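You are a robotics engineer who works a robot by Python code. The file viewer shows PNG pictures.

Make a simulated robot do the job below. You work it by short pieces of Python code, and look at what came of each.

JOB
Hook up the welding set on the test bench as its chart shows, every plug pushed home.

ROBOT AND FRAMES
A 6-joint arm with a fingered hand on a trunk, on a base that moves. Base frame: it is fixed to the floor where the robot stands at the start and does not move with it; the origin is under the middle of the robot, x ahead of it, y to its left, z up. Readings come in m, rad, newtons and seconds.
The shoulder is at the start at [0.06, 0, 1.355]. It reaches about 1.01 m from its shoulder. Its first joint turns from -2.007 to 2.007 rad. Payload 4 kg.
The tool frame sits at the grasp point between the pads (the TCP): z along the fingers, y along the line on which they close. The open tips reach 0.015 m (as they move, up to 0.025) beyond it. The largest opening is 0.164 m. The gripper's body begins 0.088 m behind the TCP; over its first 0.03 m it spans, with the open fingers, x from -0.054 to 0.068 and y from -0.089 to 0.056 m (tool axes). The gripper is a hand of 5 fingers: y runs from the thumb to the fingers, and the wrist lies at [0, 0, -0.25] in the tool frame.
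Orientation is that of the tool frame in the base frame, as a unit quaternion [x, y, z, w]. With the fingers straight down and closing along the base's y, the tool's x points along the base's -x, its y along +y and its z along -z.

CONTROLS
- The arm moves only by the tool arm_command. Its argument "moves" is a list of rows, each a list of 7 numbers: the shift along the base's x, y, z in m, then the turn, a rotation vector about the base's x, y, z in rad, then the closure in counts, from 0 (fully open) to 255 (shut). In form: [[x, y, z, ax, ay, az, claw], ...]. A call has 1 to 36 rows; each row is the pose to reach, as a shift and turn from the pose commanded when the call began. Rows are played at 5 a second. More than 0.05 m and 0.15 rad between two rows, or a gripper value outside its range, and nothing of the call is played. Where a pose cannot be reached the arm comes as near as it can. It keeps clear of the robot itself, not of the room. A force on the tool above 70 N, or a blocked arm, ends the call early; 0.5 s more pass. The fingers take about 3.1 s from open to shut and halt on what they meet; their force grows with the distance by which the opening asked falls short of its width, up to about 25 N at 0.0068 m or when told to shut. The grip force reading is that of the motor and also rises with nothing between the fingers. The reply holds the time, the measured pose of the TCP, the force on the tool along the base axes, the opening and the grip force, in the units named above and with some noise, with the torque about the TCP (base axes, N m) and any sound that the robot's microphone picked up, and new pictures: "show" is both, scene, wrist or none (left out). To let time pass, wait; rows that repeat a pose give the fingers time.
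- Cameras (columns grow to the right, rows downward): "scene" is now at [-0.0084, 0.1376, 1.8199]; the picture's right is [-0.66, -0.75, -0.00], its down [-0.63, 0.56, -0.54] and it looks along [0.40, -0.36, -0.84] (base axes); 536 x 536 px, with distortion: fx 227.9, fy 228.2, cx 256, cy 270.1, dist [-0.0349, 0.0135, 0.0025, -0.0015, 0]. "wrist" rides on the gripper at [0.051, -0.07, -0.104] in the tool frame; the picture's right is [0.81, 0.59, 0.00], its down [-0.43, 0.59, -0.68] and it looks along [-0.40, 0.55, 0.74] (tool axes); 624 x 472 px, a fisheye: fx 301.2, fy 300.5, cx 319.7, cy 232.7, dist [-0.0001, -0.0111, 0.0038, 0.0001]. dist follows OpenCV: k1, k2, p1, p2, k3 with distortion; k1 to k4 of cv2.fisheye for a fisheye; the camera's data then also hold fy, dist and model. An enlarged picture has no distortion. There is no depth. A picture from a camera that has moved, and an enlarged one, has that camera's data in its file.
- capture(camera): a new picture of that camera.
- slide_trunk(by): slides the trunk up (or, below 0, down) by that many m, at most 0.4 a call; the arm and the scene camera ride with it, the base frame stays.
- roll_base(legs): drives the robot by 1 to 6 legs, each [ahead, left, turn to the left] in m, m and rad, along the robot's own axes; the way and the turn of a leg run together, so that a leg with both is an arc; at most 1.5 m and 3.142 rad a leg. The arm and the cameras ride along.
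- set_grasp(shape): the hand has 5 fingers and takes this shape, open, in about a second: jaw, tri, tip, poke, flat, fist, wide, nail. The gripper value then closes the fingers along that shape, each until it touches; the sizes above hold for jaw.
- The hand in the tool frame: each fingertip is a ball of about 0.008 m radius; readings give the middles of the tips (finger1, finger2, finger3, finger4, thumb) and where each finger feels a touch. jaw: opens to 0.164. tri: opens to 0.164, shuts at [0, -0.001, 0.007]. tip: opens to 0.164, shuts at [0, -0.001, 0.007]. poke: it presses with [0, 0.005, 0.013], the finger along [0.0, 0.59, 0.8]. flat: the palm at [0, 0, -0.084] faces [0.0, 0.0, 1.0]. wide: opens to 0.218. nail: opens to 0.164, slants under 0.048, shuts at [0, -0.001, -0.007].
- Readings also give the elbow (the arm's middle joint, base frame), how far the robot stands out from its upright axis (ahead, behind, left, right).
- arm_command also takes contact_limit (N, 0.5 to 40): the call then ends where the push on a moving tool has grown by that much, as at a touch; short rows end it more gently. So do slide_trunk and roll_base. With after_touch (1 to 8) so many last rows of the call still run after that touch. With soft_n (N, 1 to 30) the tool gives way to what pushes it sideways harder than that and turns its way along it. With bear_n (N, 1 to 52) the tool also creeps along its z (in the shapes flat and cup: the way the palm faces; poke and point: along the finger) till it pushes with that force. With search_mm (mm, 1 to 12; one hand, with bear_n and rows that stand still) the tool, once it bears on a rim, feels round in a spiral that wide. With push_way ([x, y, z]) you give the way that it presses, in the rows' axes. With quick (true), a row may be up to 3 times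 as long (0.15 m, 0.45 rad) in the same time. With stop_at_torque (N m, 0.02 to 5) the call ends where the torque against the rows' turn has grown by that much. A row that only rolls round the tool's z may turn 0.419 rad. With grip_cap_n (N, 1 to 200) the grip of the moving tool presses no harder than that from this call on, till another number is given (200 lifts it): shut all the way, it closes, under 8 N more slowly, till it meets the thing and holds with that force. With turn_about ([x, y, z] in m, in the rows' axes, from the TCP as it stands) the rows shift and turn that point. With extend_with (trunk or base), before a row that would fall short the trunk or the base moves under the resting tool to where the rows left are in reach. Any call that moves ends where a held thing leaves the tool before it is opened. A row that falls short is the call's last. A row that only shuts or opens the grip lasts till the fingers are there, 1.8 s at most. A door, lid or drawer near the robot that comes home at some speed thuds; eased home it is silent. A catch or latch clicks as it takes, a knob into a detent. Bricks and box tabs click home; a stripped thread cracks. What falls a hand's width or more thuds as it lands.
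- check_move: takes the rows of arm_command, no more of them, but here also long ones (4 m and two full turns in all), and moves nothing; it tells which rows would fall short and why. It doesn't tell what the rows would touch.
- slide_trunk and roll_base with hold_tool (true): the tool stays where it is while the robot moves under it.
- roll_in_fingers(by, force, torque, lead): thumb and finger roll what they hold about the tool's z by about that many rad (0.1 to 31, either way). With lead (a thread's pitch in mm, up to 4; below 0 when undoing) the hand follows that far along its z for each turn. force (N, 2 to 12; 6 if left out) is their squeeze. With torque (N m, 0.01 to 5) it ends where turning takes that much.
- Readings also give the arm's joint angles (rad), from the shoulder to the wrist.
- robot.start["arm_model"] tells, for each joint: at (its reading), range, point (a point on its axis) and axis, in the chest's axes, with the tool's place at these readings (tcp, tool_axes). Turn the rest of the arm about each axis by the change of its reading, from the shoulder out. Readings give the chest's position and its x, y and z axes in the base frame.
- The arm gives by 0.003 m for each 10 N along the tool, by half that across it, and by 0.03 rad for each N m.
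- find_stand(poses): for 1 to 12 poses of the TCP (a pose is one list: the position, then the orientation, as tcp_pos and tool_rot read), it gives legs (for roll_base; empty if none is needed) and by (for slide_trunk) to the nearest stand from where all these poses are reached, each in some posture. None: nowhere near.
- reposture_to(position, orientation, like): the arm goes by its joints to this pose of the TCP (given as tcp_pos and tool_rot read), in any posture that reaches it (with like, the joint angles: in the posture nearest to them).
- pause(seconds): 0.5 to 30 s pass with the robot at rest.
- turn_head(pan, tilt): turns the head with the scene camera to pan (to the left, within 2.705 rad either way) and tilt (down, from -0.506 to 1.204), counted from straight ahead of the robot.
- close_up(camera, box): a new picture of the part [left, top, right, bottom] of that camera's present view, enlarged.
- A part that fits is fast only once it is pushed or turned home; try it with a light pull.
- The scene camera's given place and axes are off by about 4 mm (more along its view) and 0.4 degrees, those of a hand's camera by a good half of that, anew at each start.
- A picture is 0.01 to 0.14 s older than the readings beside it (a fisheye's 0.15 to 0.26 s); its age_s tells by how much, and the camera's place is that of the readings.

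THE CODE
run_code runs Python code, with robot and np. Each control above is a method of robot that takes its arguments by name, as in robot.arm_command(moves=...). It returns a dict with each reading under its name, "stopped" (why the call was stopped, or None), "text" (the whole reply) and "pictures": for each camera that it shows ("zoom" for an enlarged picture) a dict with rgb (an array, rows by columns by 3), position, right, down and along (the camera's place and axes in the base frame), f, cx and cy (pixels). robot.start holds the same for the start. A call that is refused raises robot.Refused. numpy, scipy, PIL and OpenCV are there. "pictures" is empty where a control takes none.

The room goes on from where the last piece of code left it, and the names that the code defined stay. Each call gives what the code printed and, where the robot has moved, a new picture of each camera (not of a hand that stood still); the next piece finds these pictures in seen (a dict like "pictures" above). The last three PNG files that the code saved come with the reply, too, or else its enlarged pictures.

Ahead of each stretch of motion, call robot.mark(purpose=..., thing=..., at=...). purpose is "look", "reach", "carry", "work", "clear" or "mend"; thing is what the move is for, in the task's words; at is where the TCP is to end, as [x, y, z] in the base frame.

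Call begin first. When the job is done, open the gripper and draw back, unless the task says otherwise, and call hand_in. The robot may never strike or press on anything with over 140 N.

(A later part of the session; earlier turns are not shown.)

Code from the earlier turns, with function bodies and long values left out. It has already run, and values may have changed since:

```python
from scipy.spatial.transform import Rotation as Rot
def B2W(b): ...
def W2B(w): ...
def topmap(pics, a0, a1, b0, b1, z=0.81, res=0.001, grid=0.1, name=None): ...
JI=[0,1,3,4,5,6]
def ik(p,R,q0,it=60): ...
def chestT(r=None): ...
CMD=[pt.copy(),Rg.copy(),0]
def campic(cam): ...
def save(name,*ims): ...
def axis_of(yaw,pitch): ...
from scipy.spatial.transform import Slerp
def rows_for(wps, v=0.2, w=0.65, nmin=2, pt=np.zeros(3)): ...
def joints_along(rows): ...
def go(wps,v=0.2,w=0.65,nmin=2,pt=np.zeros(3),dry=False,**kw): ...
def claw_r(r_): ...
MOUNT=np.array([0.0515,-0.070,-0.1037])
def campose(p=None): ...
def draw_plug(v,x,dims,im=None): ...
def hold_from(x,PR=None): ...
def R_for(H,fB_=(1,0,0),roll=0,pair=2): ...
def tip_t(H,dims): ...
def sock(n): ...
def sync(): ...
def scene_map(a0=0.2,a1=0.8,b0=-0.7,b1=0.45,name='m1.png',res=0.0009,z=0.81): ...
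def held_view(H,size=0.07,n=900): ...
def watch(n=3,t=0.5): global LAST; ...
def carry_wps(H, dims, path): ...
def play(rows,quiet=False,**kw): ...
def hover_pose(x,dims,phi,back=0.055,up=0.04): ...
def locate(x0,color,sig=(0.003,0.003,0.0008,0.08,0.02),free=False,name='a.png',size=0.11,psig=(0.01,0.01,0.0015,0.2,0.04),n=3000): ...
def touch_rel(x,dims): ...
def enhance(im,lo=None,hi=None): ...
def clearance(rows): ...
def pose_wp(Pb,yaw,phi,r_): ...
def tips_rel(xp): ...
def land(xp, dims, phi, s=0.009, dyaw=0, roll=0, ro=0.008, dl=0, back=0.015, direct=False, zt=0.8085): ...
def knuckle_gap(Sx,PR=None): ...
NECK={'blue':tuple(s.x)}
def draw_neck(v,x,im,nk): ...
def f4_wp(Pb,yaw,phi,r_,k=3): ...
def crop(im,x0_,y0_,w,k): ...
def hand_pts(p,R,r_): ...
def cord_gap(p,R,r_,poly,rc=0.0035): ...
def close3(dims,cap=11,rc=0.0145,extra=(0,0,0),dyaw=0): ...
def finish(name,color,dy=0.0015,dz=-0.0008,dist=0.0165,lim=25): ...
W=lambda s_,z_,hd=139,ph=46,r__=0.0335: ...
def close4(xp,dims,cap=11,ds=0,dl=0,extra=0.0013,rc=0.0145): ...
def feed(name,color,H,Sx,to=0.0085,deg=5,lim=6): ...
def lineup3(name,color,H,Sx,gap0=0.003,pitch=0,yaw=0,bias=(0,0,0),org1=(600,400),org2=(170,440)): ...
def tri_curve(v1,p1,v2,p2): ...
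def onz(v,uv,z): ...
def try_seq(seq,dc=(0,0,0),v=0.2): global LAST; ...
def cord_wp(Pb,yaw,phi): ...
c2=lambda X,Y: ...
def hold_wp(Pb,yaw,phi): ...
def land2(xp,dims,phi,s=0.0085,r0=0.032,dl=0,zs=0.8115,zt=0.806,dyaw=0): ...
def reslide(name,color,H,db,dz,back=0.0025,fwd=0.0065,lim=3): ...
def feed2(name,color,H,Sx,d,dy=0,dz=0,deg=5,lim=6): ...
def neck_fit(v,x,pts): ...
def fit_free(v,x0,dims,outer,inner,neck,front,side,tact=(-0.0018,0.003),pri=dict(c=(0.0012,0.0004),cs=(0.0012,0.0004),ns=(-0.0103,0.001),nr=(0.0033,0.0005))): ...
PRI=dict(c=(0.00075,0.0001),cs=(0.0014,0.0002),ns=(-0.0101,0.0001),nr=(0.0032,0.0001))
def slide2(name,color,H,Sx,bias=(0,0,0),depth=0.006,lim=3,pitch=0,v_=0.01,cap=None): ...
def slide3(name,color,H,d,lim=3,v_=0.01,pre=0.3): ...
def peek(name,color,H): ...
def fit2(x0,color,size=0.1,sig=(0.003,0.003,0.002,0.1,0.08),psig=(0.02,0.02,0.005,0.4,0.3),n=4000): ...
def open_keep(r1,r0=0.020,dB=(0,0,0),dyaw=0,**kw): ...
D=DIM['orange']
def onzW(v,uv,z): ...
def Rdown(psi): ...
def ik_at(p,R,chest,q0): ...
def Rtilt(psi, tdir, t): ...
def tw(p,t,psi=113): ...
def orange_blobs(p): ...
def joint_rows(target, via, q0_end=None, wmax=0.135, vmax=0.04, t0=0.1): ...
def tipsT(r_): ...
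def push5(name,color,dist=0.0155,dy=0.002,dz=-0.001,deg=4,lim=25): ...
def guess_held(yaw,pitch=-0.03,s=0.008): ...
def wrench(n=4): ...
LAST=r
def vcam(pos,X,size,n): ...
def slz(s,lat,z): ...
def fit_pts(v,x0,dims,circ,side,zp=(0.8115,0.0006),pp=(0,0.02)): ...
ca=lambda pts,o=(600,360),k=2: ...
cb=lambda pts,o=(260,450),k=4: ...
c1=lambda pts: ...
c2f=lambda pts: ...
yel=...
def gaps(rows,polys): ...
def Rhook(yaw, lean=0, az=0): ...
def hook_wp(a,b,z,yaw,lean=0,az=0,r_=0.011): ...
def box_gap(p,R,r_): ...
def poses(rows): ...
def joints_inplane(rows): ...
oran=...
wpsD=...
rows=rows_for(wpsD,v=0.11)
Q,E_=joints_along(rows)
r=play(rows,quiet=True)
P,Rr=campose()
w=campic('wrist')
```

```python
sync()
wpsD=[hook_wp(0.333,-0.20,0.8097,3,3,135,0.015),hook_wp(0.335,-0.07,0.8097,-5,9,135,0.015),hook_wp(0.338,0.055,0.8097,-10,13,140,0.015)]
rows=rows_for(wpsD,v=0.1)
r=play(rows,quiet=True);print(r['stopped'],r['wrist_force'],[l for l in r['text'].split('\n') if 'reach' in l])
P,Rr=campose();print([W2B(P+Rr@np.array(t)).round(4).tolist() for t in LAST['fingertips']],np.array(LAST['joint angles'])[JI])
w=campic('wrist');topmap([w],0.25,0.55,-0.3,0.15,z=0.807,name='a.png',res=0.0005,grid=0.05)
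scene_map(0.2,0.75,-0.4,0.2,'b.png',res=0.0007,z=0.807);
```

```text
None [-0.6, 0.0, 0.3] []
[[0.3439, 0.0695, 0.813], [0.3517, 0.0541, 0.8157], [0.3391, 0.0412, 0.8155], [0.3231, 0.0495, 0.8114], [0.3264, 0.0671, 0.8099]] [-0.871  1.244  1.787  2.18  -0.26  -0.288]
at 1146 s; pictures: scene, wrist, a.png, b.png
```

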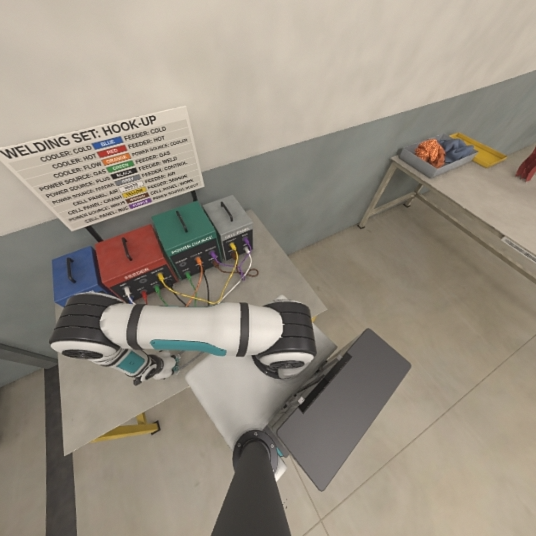

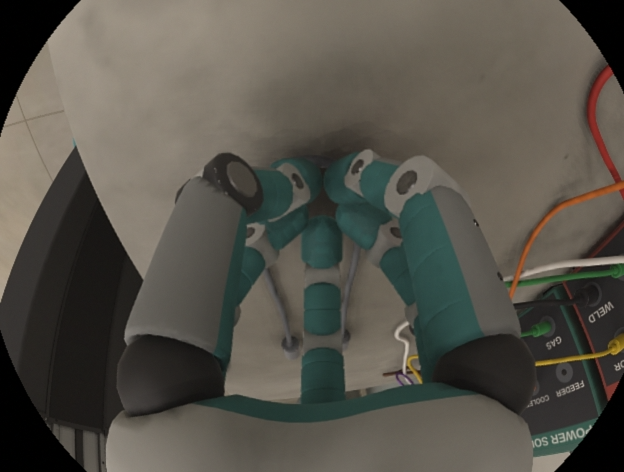

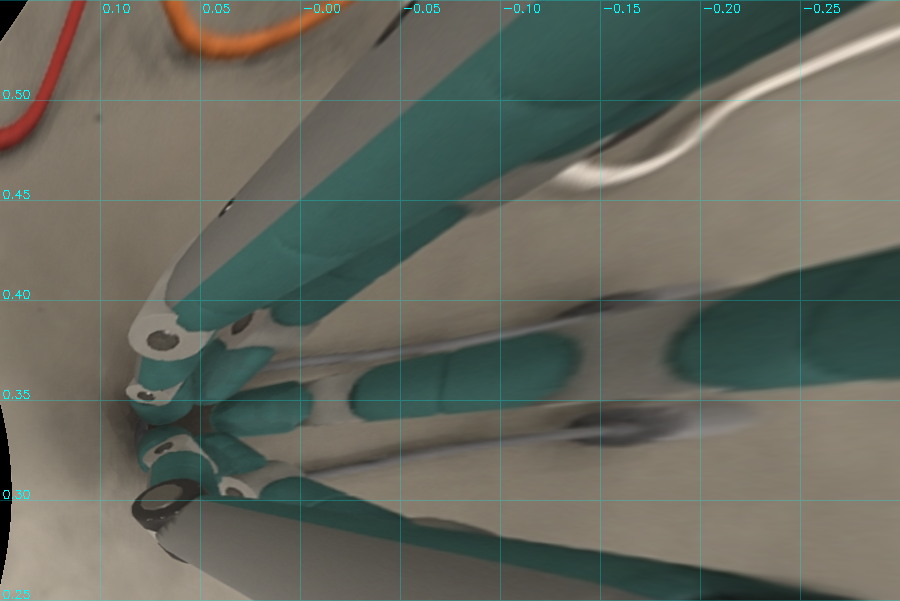

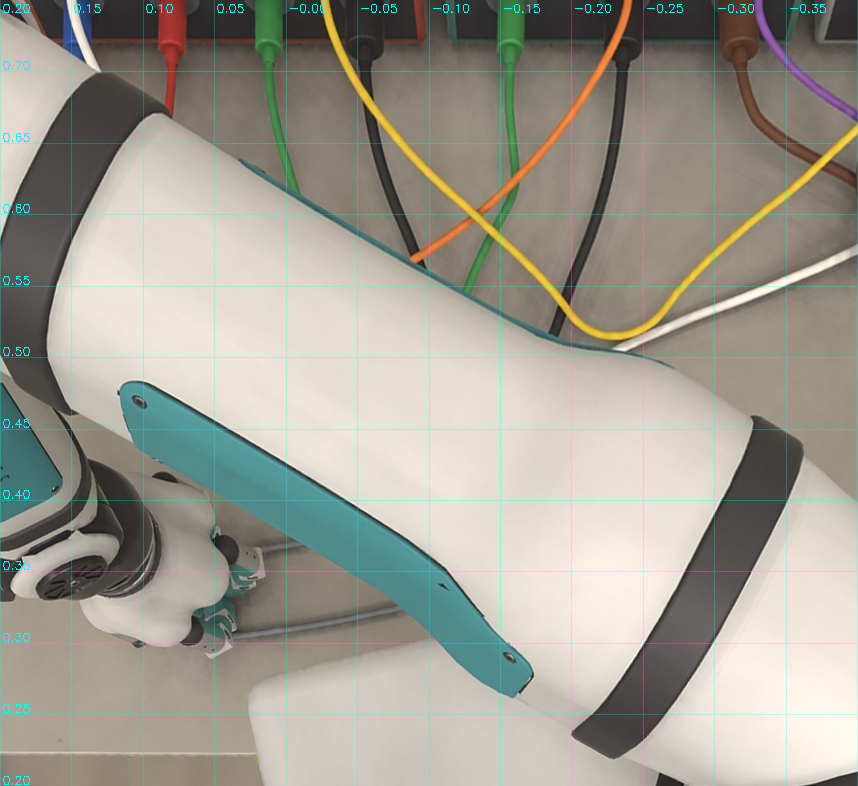

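```python
xg2,v=locate(np.array([0.335,-0.147,0.811,np.radians(-85),0]),'grey',sig=(.004,.005,.0003,.06,.01),psig=(.01,.01,.0004,.3,.02),name='b.png',size=0.16)
xg1=np.array([0.392,-0.144,0.8093,np.radians(-80),0])
sync();P0=CMD[0].copy()
hp=hover_pose(xg1,D,np.radians(46),back=0.04,up=0.04)
sl=Slerp([0,1],Rot.from_matrix([CMD[1],hp[1]]))
wps=[(P0+B2W([0.002,-0.008,0.006]),CMD[1],CMD[2]),(P0+B2W([0.008,-0.025,0.04]),sl(0.15).as_matrix(),claw_r(0.018)),hp]
rows=go(wps,v=0.15,w=0.65,dry=True);print(clearance(rows).min(0),gaps(rows,[oran]));Q,E_=joints_along(rows);print(Q[::2].round(2))
c,Rc=chestT()
for Pb,hd in (([0.393,-0.15,0.808],-80),([0.335,-0.155,0.808],-85),([0.35,-0.14,0.808],-110)):
    g=pose_wp(Pb,hd,46,0.034);q,e=ik(Rc.T@(g[0]-c),Rc.T@g[1],Q[-1]);print(hd,q.round(2),e,W2B(g[0]+g[1]@MOUNT),cord_gap(g[0],g[1],0.034,oran))
```

```text
n 27 med err mm 0.07
grey [ 0.3357 -0.1474  0.811 ] [-82.3835   0.2919] [0.0093 0.034  0.005  0.0115]
rows 12 maxerr 6.443121651640271e-06 margins [1.0715 1.4203 0.694  0.4755 0.5398 2.4722] min|q6| 0.25751329319363836 end [-0.7025  1.2849  1.7513  2.3869 -0.8739  0.5298]
[0.0042 0.2313] [(105.2,), (112.9,), (118.8,), (117.9,), (110.1,), (102.0,), (94.3,), (87.5,), (85.6,), (85.0,), (79.6,), (76.6,)]
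[[-0.86  1.22  1.82  2.15 -0.26 -0.26]
 [-0.88  1.15  1.87  2.22 -0.39 -0.12]
 [-0.88  1.17  1.85  2.27 -0.53  0.06]
 [-0.85  1.2   1.82  2.32 -0.66  0.22]
 [-0.79  1.24  1.79  2.36 -0.77  0.37]
 [-0.72  1.28  1.76  2.38 -0.86  0.51]]
-80 [-0.63  1.39  1.72  2.27 -0.82  0.6 ] 1.1376093481829398e-08 [ 0.4609 -0.058   0.8857] (np.float64(37.4), 'cam')
-85 [-0.71  1.38  1.8   2.39 -0.77  0.67] 1.10460572687476e-08 [ 0.4106 -0.0692  0.8857] (np.float64(77.1), 'cam')
-110 [-0.56  1.41  1.63  2.74 -0.9   0.57] 7.009554939751684e-07 [ 0.4548 -0.0942  0.8857] (np.float64(44.1), 'cam')
at 1146 s; pictures: b.png
```

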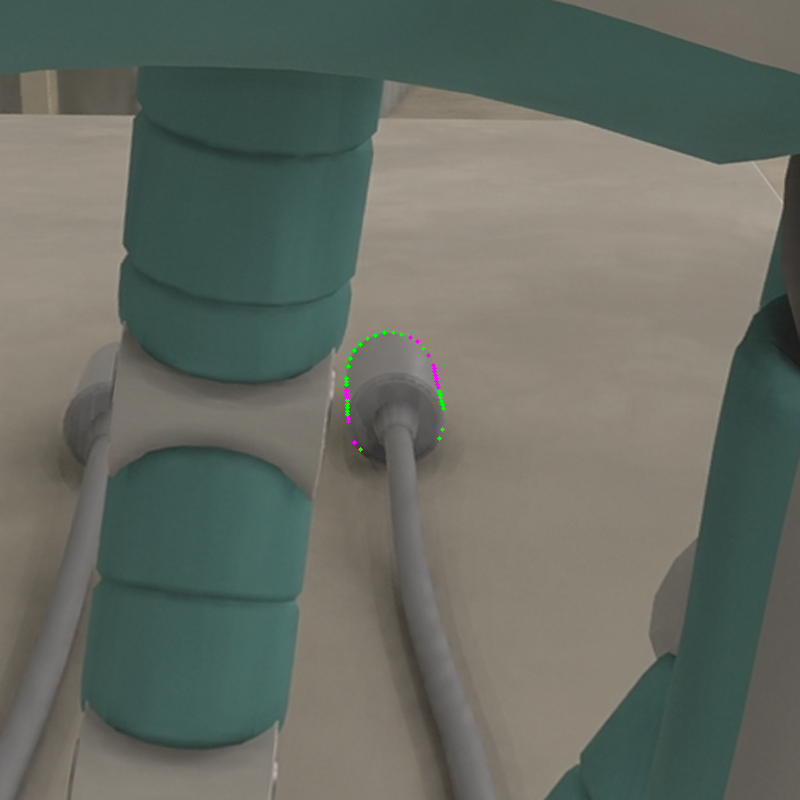

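```python
robot.mark(purpose='reach',thing='grey plug',at=[float(c) for c in pose_wp([0.393,-0.15,0.808],-80,46,0.034)[0]])
r=go(wps,v=0.15,w=0.65,quiet=True,grip_cap_n=200);print(r['stopped']);watch(1)
xp,v=locate(np.r_[xg1[:2],0.8115,xg1[3],0],'grey',sig=(.004,.005,.0003,.08,.01),psig=(.01,.01,.0004,.3,.02))
```

```text
None
w 0.0551 ff 0.0 F [-0.04, 0.44, 0.06] r [35.2 35.3 36.1 35.6 35.1] z [5.9 7.6 7.2 7.6 7.5] ang4 197 touch []
n 40 med err mm 0.05
grey [ 0.3901 -0.1372  0.8115] [-80.6534  -0.022 ] [0.0093 0.034  0.005  0.0115]
at 1149 s; pictures: scene, wrist, a.png
```

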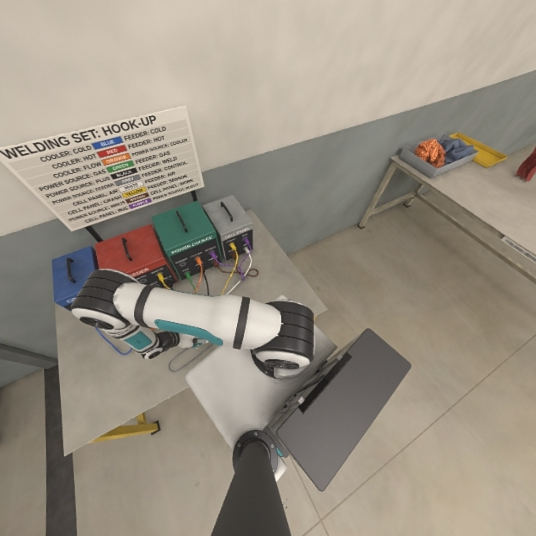

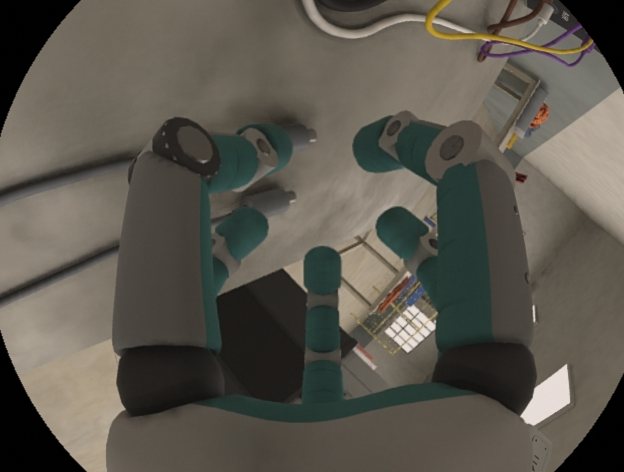

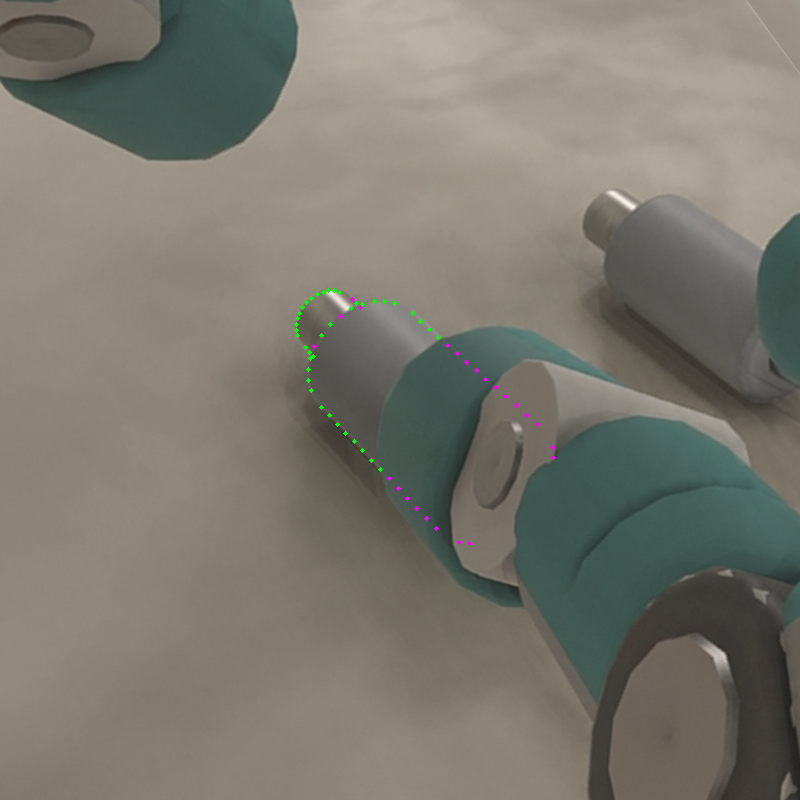

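```python
land(xp,D,np.radians(46),s=0.0085,ro=0.005,zt=0.8075)
watch(1)
xq,v=locate(np.r_[xp[:2]+[0,-0.002],0.8105,xp[3],0],'grey',size=0.09,sig=(.003,.003,.0005,.1,.01),psig=(.01,.01,.0008,.3,.02));tips_rel(xq)
```

```text
STOPPED stopped in row 4: the force on the tool changed by as much as was asked; the commanded pose now lies on the row's line, as far along as the tool got
tips (s,l,z) [[7.6, -17.3, 809.0], [6.7, 20.7, 809.5]] r [31.8 32.1 32.7 32.3 33. ] F [0.0, -0.5, -0.2] touch z []
w 0.0488 ff 0.1 F [0.17, 0.1, 0.86] r [31.8 32.1 32.7 32.3 33. ] z [6.6 7.2 6.5 7.6 6.9] ang4 199 touch [0, 0, 0, 0, 1]
n 49 med err mm 0.06
grey [ 0.3916 -0.1398  0.8111] [-80.0016   0.0295] [0.0093 0.034  0.005  0.0115]
tips (s,l,z) [[4.6, -18.4, 809.1], [4.2, 19.5, 809.5]] r [31.8 32.1 32.7 32.3 33. ] F [0.1, -0.4, -0.3] touch z [None, None, None, None, np.float64(800.8)]
at 1152 s; pictures: scene, wrist, a.png
```

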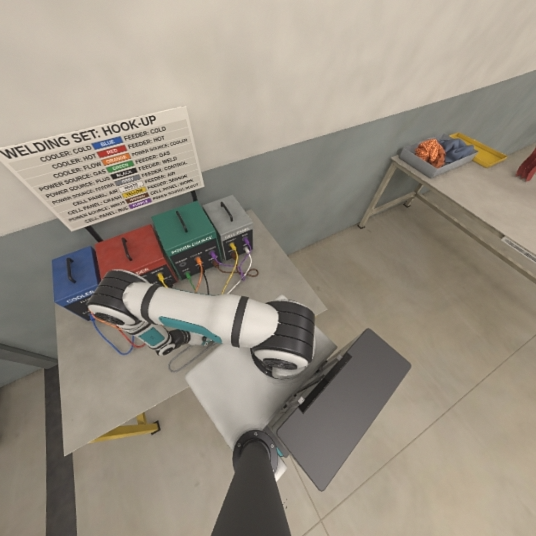

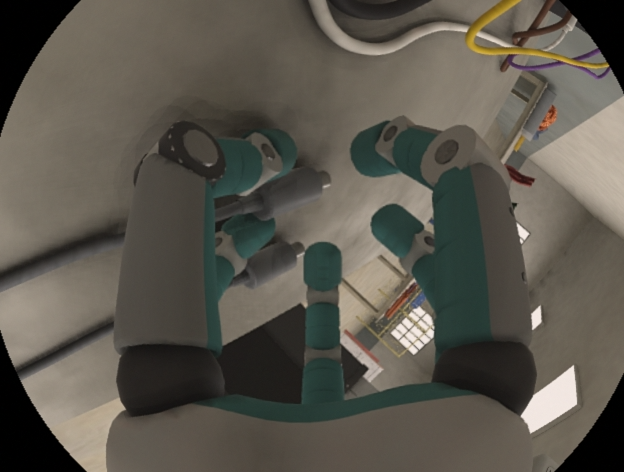

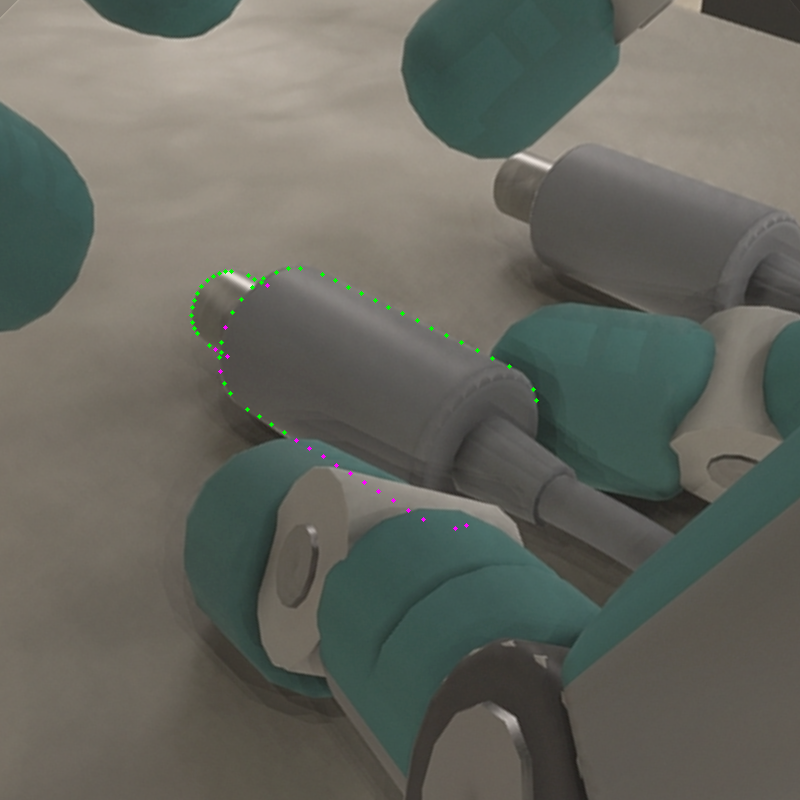

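```python
close4(xq,D,cap=11,ds=0.0006,dl=-0.002,extra=0.001)
x0=guess_held(xq[3]+0.08,s=0.008);H=hold_from(x0);v,x0=held_view(H,size=0.06,n=1000);E=enhance(v['rgb']);save('a.png',draw_plug(v,x0,D,E));save('b.png',crop(E,600,400,380,2),crop(E,200,440,190,4))
```

```text
w 0.0282 ff 8.1 F [0.09, -0.24, 0.87] r [ 9.3  8.5  9.2 21.5 22.9] z [2.2 2.6 2.8 5.8 5. ] ang4 188 touch [0, 0, 0, 1, 1]
tips (s,l,z) [[9.7, -18.0, 811.8], [7.0, 11.1, 810.1]] r [ 9.3  8.5  9.2 21.5 22.9] F [-0.4, 0.5, 0.7] touch z [None, None, None, np.float64(812.1), np.float64(809.0)]
at 1155 s; pictures: scene, wrist, a.png, b.png
```

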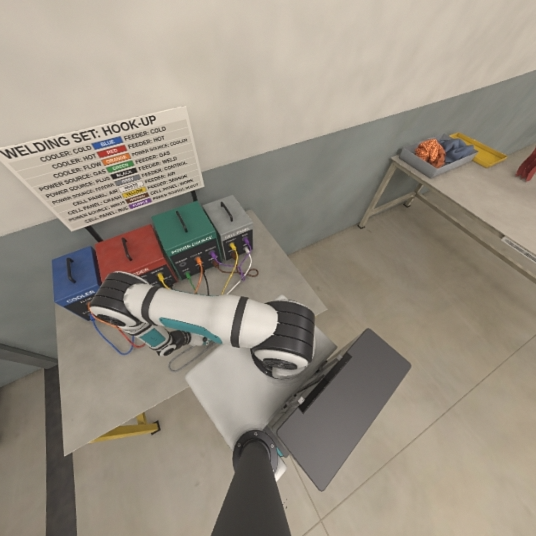

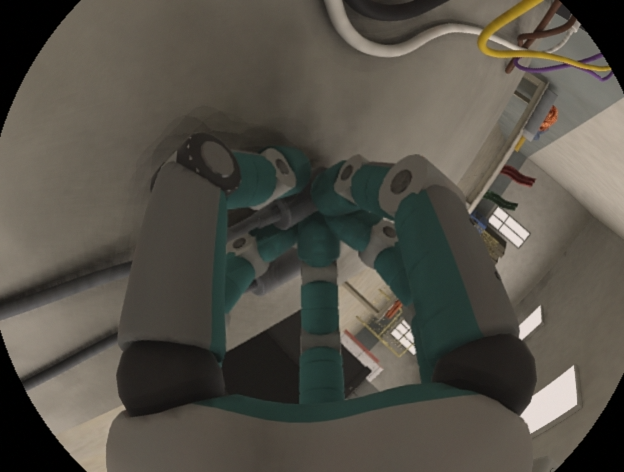

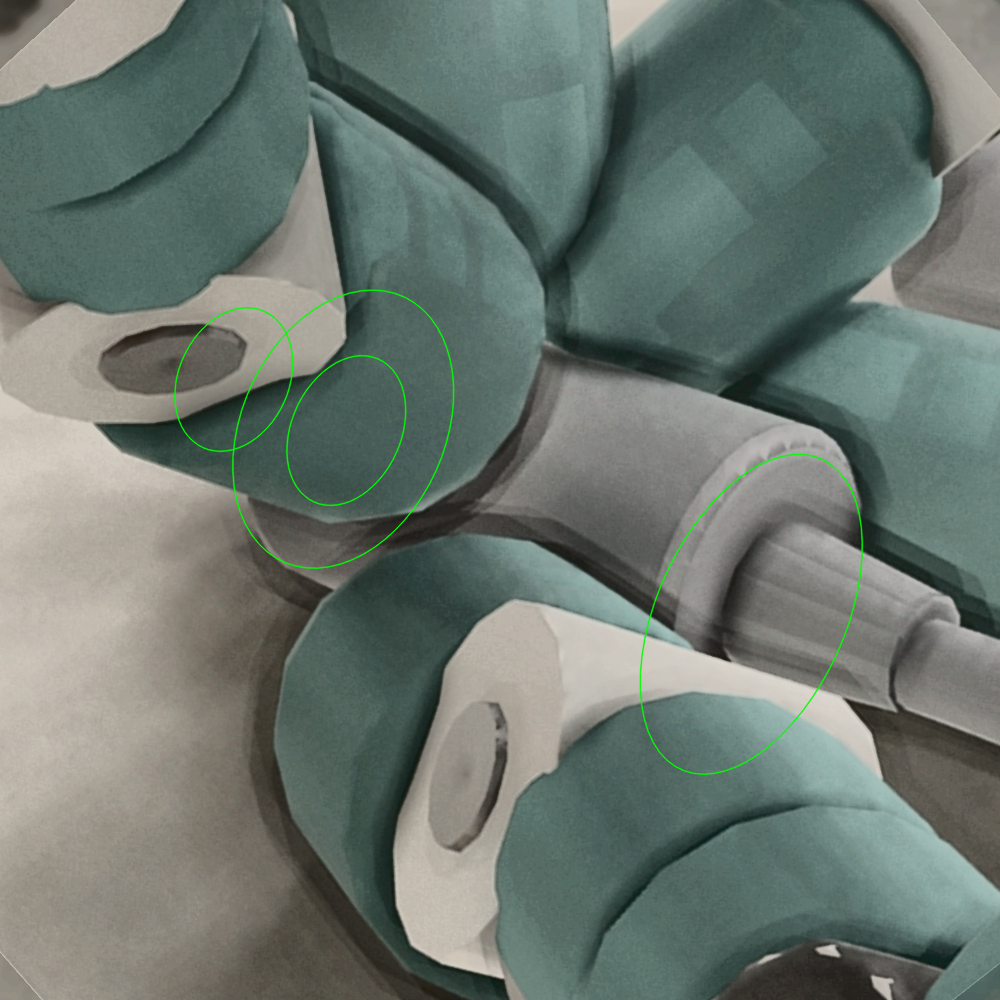

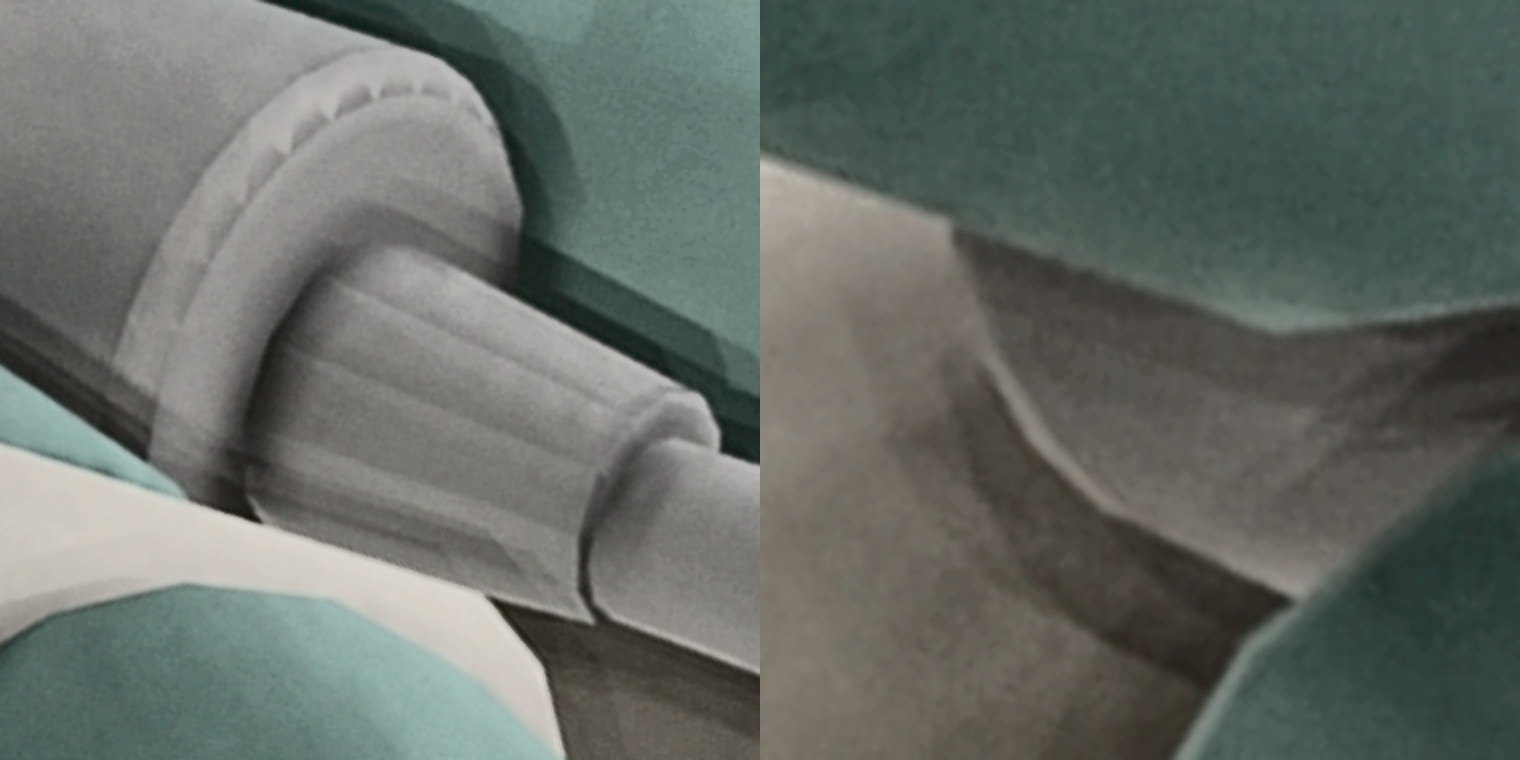

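```python
Sx=sock('f_control')+np.array([-0.001,0.004,0.0015])
xa,sh=fit_free(v,x0,D,c1([(375,45),(310,70),(245,122),(175,215),(120,345)]),c1([(500,135),(522,205),(518,275),(350,110),(280,165),(220,250),(175,350),(152,440)]),c1([(680,387),(645,397),(605,445),(583,510),(577,575),(592,622)]),c2f([(950,235),(980,340),(1035,440),(1100,508)]),[(570,345),(680,380)]+c1([(290,10),(420,50)])+c2f([(1180,548),(1285,597)]),tact=(-0.003,0.001),pri=PRI)
touch_rel(xa,D);H=hold_from(xa);print(NECK.get('grey'))
sync()
wps=carry_wps(H,D,[([0.395,-0.13,0.845],-72,0),([0.43,-0.06,0.92],-45,0),([0.51,0.015,0.96],-15,0),([0.60,0.04,0.955],0,2),(Sx+[-0.0635,0,-0.003],0,4)])
rows=go(wps,v=0.12,w=0.5,pt=H[0],dry=True);print(clearance(rows).min(0))
whit2=[[0.672,0.118,0.936],[0.64,0.112,0.925],[0.60,0.08,0.89],[0.555,0.02,0.845],[0.52,-0.06,0.815]]
print(gaps(rows,[oran,whit2,yel]));Q,E_=joints_along(rows);print(np.abs(np.diff(Q,axis=0)).max(0))
```

```text
rms 1.00 sd [0.0004 0.0006 0.0004 0.0104 0.008  0.0001 0.0002 0.0002 0.0001] shape [ 0.84  1.28 -9.82  3.3 ]
plug [ 0.3908 -0.1392  0.8147] [-72.8708  -3.1881] tips s [18.5 23.  16.8  8.3  9.4] radial [12.5 18.4 17.5 18.6 11.6] phi_eff 49
tip-S [-0.3118 -0.2233 -0.1243]
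tips (s,l,u) [[18.5, 5.0, 11.4], [23.0, -5.5, 17.6], [16.8, -13.4, 11.2], [8.3, -18.4, -2.4], [9.4, 10.8, -4.1]]
touch (s,l,u) [None, None, None, [8.3, -13.2, -2.2], [9.1, 5.2, -5.3]]
(-0.0101, 0.0032)
rows 19 maxerr 1.4826956210738578e-06 margins [1.1454 1.3069 0.6972 0.5282 0.4957 2.4144] min|q6| 0.7561684460153163 end [-0.5415  1.2289  1.5841  1.1461 -0.7562  0.2606]
[0.0073 0.0195]
[(39.6, 67.6, 31.4), (51.1, 77.2, 41.6), (70.7, 94.0, 54.6), (78.9, 102.6, 67.6), (82.7, 106.6, 79.0), (83.5, 109.4, 88.3), (84.5, 112.4, 95.1), (86.8, 113.8, 100.0), (92.9, 113.3, 104.7), (99.0, 111.0, 108.6), (103.1, 104.2, 106.3), (105.4, 93.8, 97.7), (106.5, 81.3, 86.0), (103.0, 67.2, 72.8), (101.7, 54.0, 63.2), (102.8, 42.8, 58.5), (104.6, 30.1, 47.3), (104.5, 18.7, 36.8), (101.3, 14.0, 32.9)]
[0.0409 0.0507 0.0707 0.1232 0.053  0.0337]
at 1155 s; pictures: none, as the robot has not moved
```

```python
robot.mark(purpose='carry',thing='grey plug to FEEDER: CONTROL',at=[float(c) for c in wps[-1][0]])
r=go(wps,v=0.12,w=0.5,pt=H[0],quiet=True);watch(2)
dS=np.array([-0.001,0.004,0.0015])
Sx,v,x0=peek('f_control','grey',H)
scene_map(0.2,0.75,-0.4,0.2,'c.png',res=0.0007,z=0.807);
```

```text
w 0.0293 ff 7.7 F [0.12, -0.44, -0.19] r [ 8.5  8.5  8.8 22.1 22.9] z [2.8 2.6 3.1 6.7 5. ] ang4 190 touch [0, 0, 0, 1, 1]
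w 0.0293 ff 7.9 F [0.02, -0.17, -0.26] r [ 8.5  8.5  8.8 22.1 22.9] z [2.8 2.6 3.1 6.7 5. ] ang4 190 touch [0, 0, 0, 1, 1]
w 0.0293 ff 7.3 F [-0.34, -0.24, -0.37] r [ 8.5  8.5  8.8 22.1 22.9] z [2.8 2.6 3.1 6.7 5. ] ang4 190 touch [0, 0, 0, 1, 1]
rings shift [-0.0005  0.0041  0.0016] {'f_hot': (38, 0.06), 'f_gas': (35, 0.07), 'f_air': (55, 0.07), 'f_control': (42, 0.07)}
own ring [-0.001   0.0042  0.0017] [(42, 0.04)]
tip-S if unmoved in hand [-0.0195 -0.0033  0.0006] finger gaps [34.9 29.3 37.4 44.8 43.7] phi 52.3
at 1161 s; pictures: scene, wrist, a.png, b.png, c.png
```

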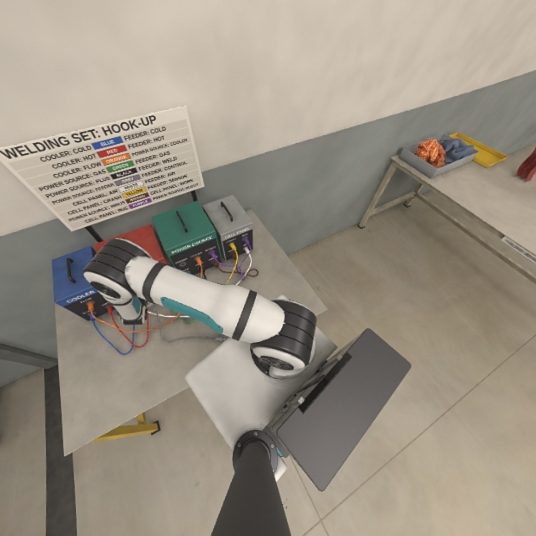

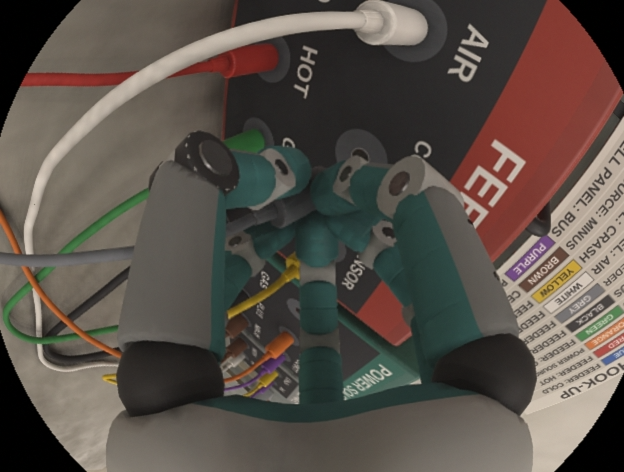

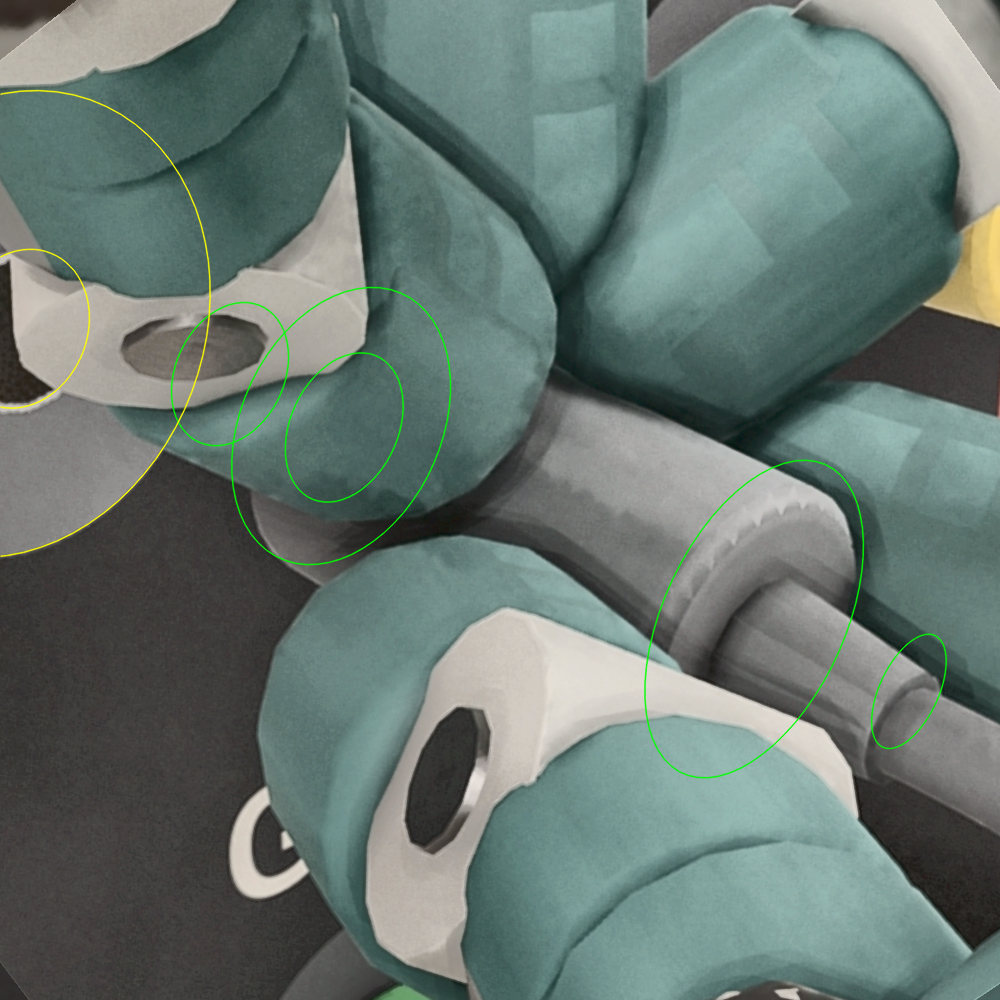

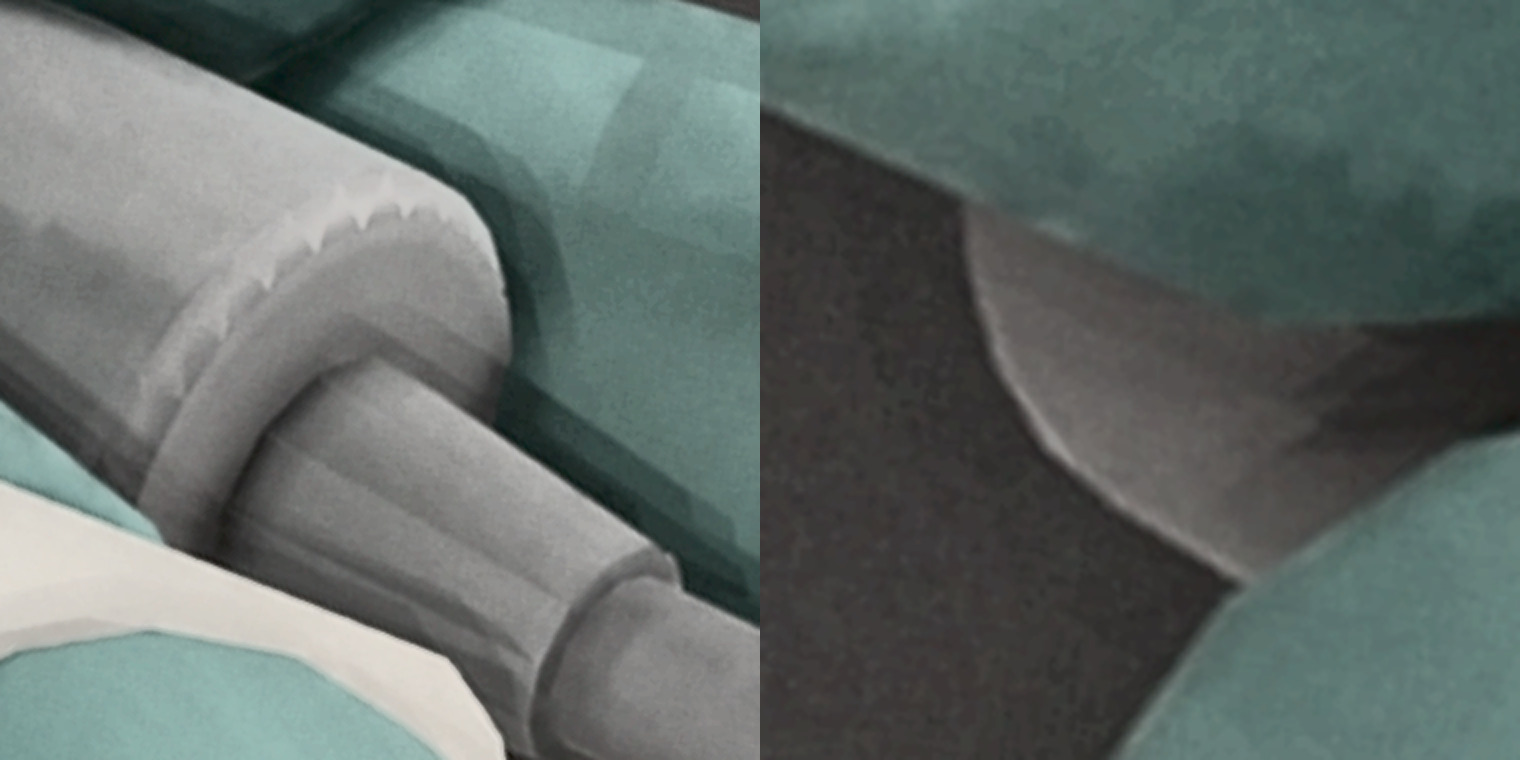

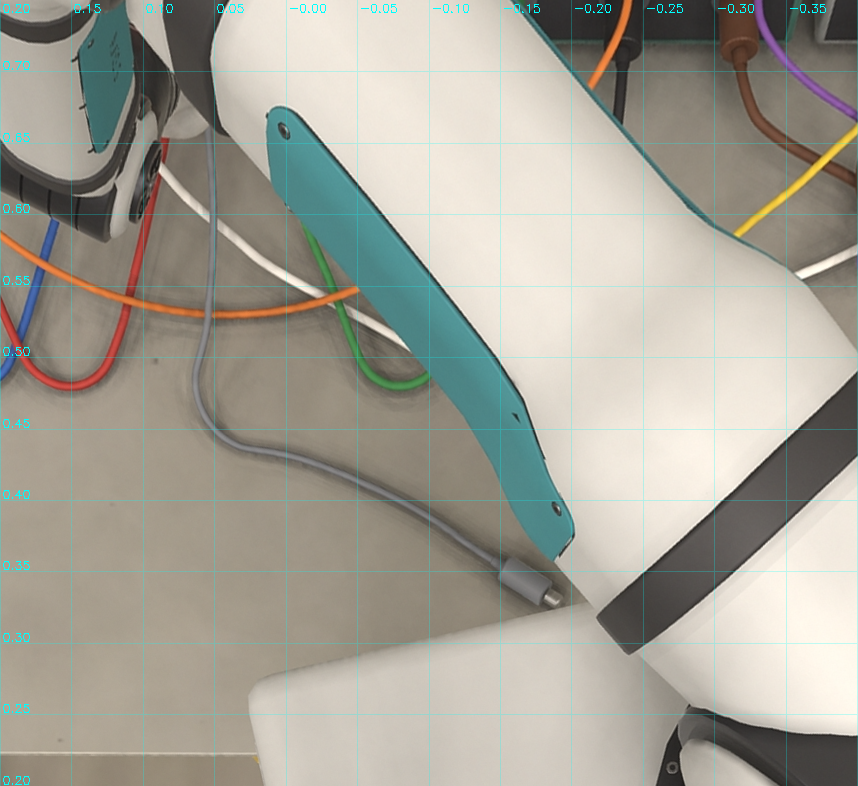

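```python
xa,sh=fit_free(v,x0,D,c1([(380,168),(310,200),(245,250),(180,315),(125,410)]),c1([(490,245),(508,300),(511,360),(360,232),(290,275),(225,340),(170,425),(138,505)]),c1([(655,545),(615,563),(570,605),(538,670),(528,735)]),c2f([(965,220),(972,290),(997,370),(1045,450),(1110,505)]),c1([(150,36),(300,112),(440,182)])+c2f([(1170,540),(1235,578)]),tact=(-0.003,0.001),pri=PRI)
touch_rel(xa,D);H=hold_from(xa)
for pt_ in (3,5,7):
    Ri=R_for(H,W2B(axis_of(0,np.radians(pt_))));print(pt_,knuckle_gap(Sx,(B2W(Sx)-Ri@tip_t(H,D),Ri)))
dS=Sx-sock('f_control')
Sx,v,x0=lineup3('f_control','grey',H,Sx,gap0=0.0035,pitch=5,yaw=0,bias=(0,0.0005,0),org2=(200,440))
```

```text
rms 0.91 sd [0.0005 0.0007 0.0004 0.0106 0.0073 0.0001 0.0002 0.0001 0.0001] shape [ 0.8   1.17 -9.88  3.24]
plug [0.6508 0.0378 0.9327] [-0.6064  6.0098] tips s [20.1 24.3 17.8  8.9  9.6] radial [13.  19.1 17.5 18.6 11.1] phi_eff 46
tip-S [-0.02   -0.0036  0.0007]
tips (s,l,u) [[20.1, 4.4, 12.3], [24.3, -5.0, 18.4], [17.8, -12.8, 11.9], [8.9, -18.5, -2.0], [9.6, 10.7, -3.1]]
touch (s,l,u) [None, None, None, [7.7, -13.1, -1.0], [9.0, 6.0, -2.6]]
3 [14.5  7.5 16.8 24.9 24.2]
5 [14.8  8.7 17.1 24.8 24. ]
7 [15.2  9.8 17.4 24.6 23.8]
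w 0.0293 ff 7.7 F [0.05, -0.15, -0.32] r [ 8.5  8.5  8.8 22.1 22.9] z [2.8 2.6 3.1 6.7 5. ] ang4 190 touch [0, 0, 0, 1, 1]
rings shift [-0.0006  0.0043  0.0016] {'f_hot': (36, 0.14), 'f_weld': (6, 0.36), 'f_air': (56, 0.06)}
own ring [-0.0007  0.0042  0.0013] [(21, 0.03)]
e [-0.0032  0.0014 -0.0016] [18.  12.  20.3 28.  27.1] 51.6175502937337
at 1162 s; pictures: scene, wrist, b.png, c.png
```

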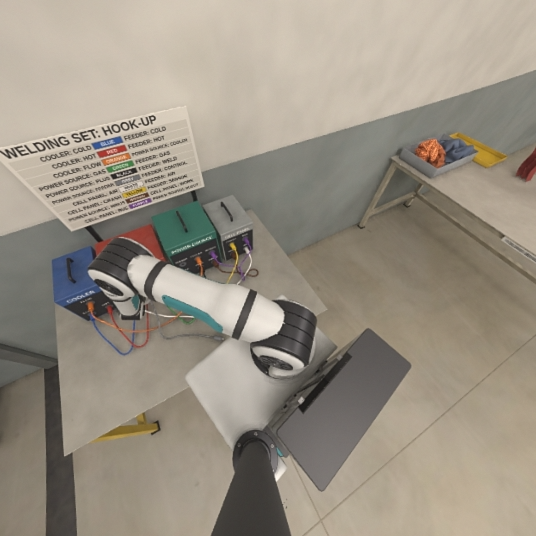

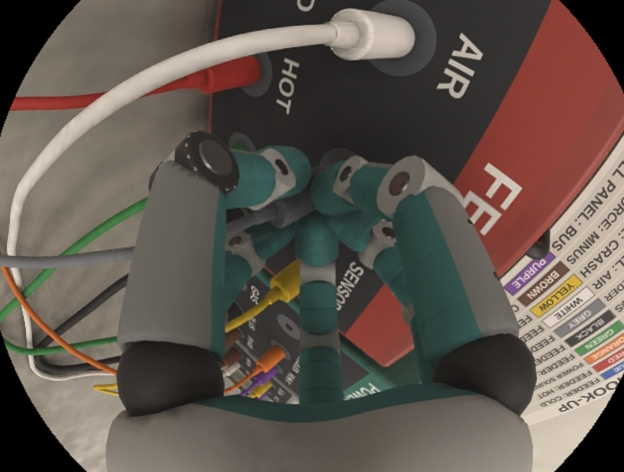

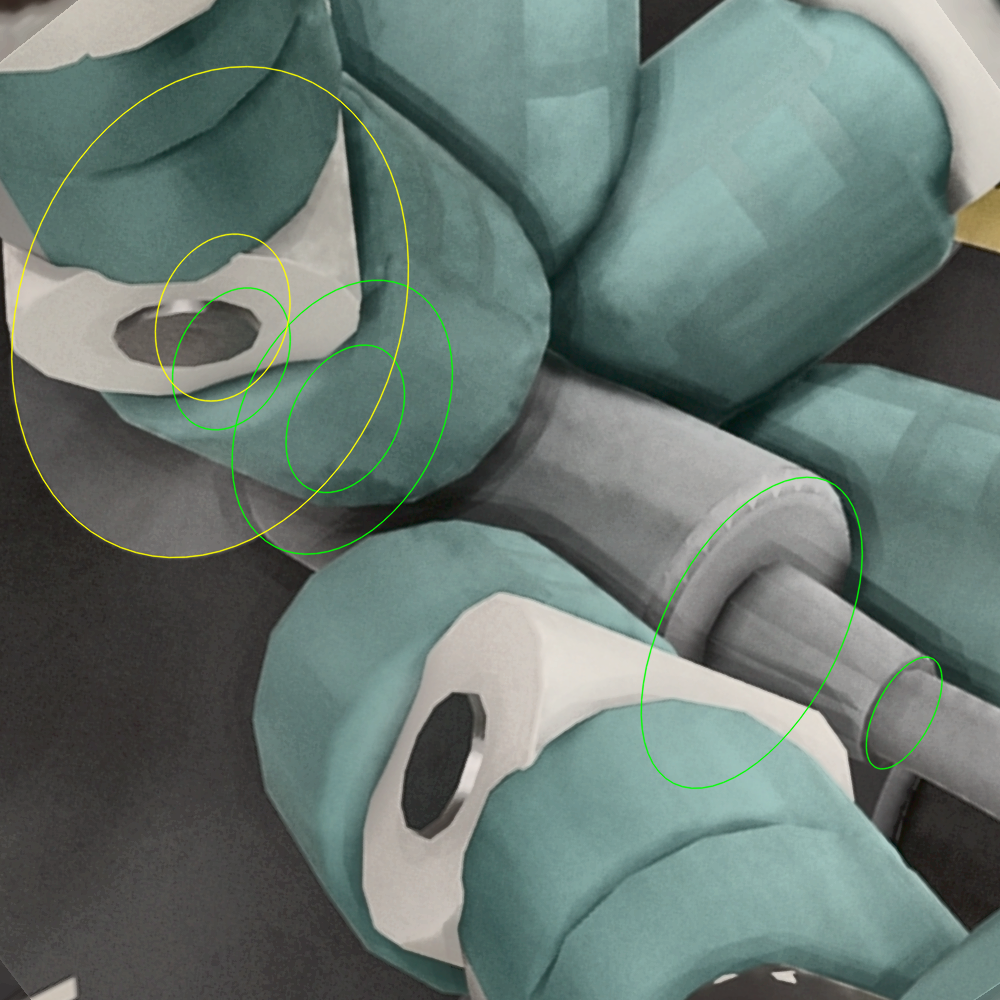

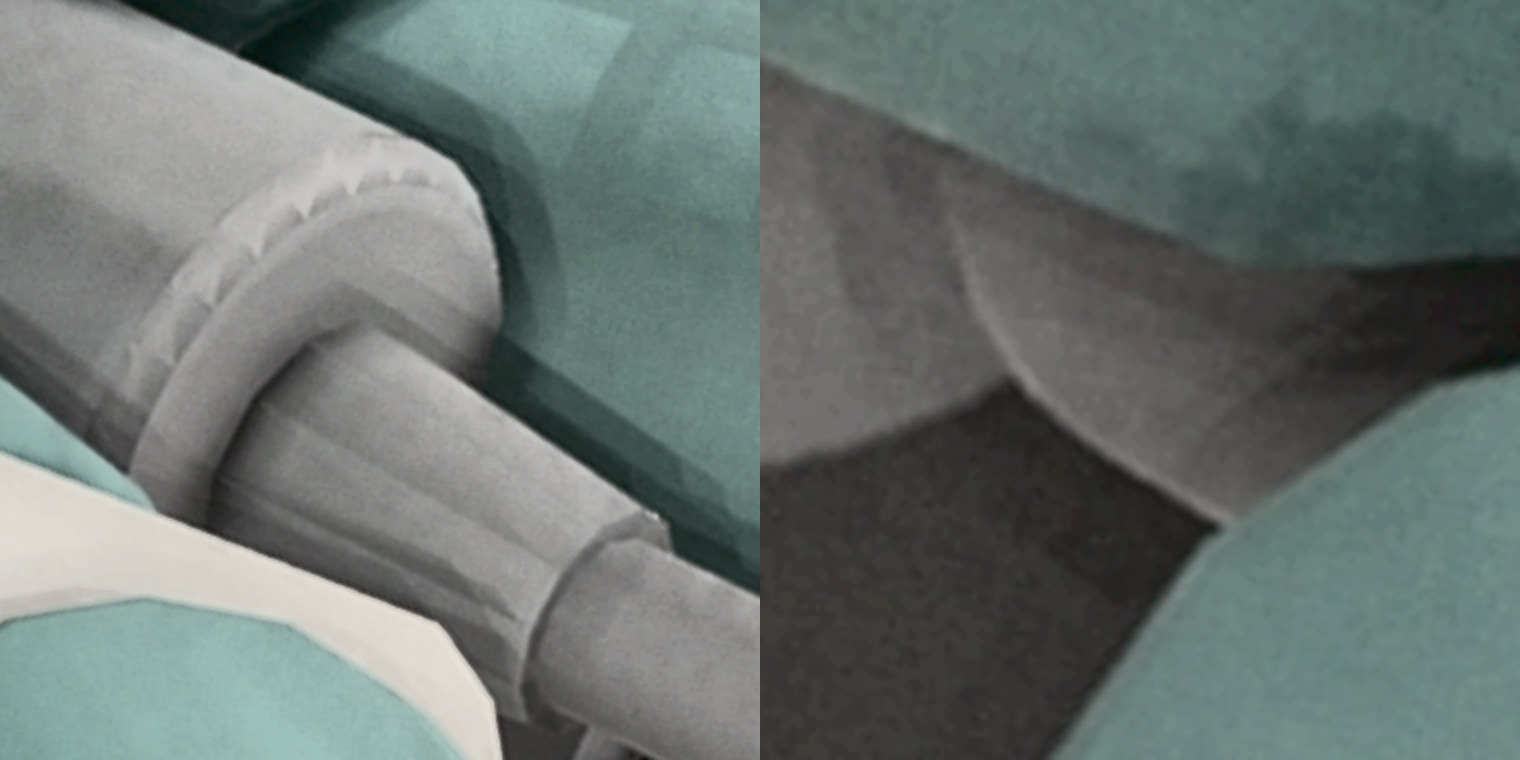

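```python
dS=Sx-sock('f_control')
Sx,v,x0=slide3('f_control','grey',H,[0.008,-0.001,0.0013],lim=2.5,pre=0.2)
```

```text
STOPPED stopped in row 6: the force on the tool changed by as much as was asked; the commanded pose now lies on the row's line, as far along as the tool got
F [-0.2045  0.4671  1.    ]
w 0.0283 ff 7.9 F [-0.15, 1.02, 0.12] r [ 9.6  8.5  8.8 21.7 22.9] z [2.2 2.6 3.1 4.3 5. ] ang4 190 touch [0, 0, 0, 1, 1]
rings shift [-0.0002  0.004   0.0032] {'f_hot': (41, 0.18), 'f_weld': (10, 0.49), 'f_air': (55, 0.06)}
own ring [-0.0004  0.0039  0.0029] [(24, 0.03)]
tip-S if unmoved in hand [ 0.002   0.0001 -0.0007] finger gaps [12.6  6.8 15.1 24.4 21.9] phi 51.7
at 1164 s; pictures: scene, wrist, a.png, b.png
```

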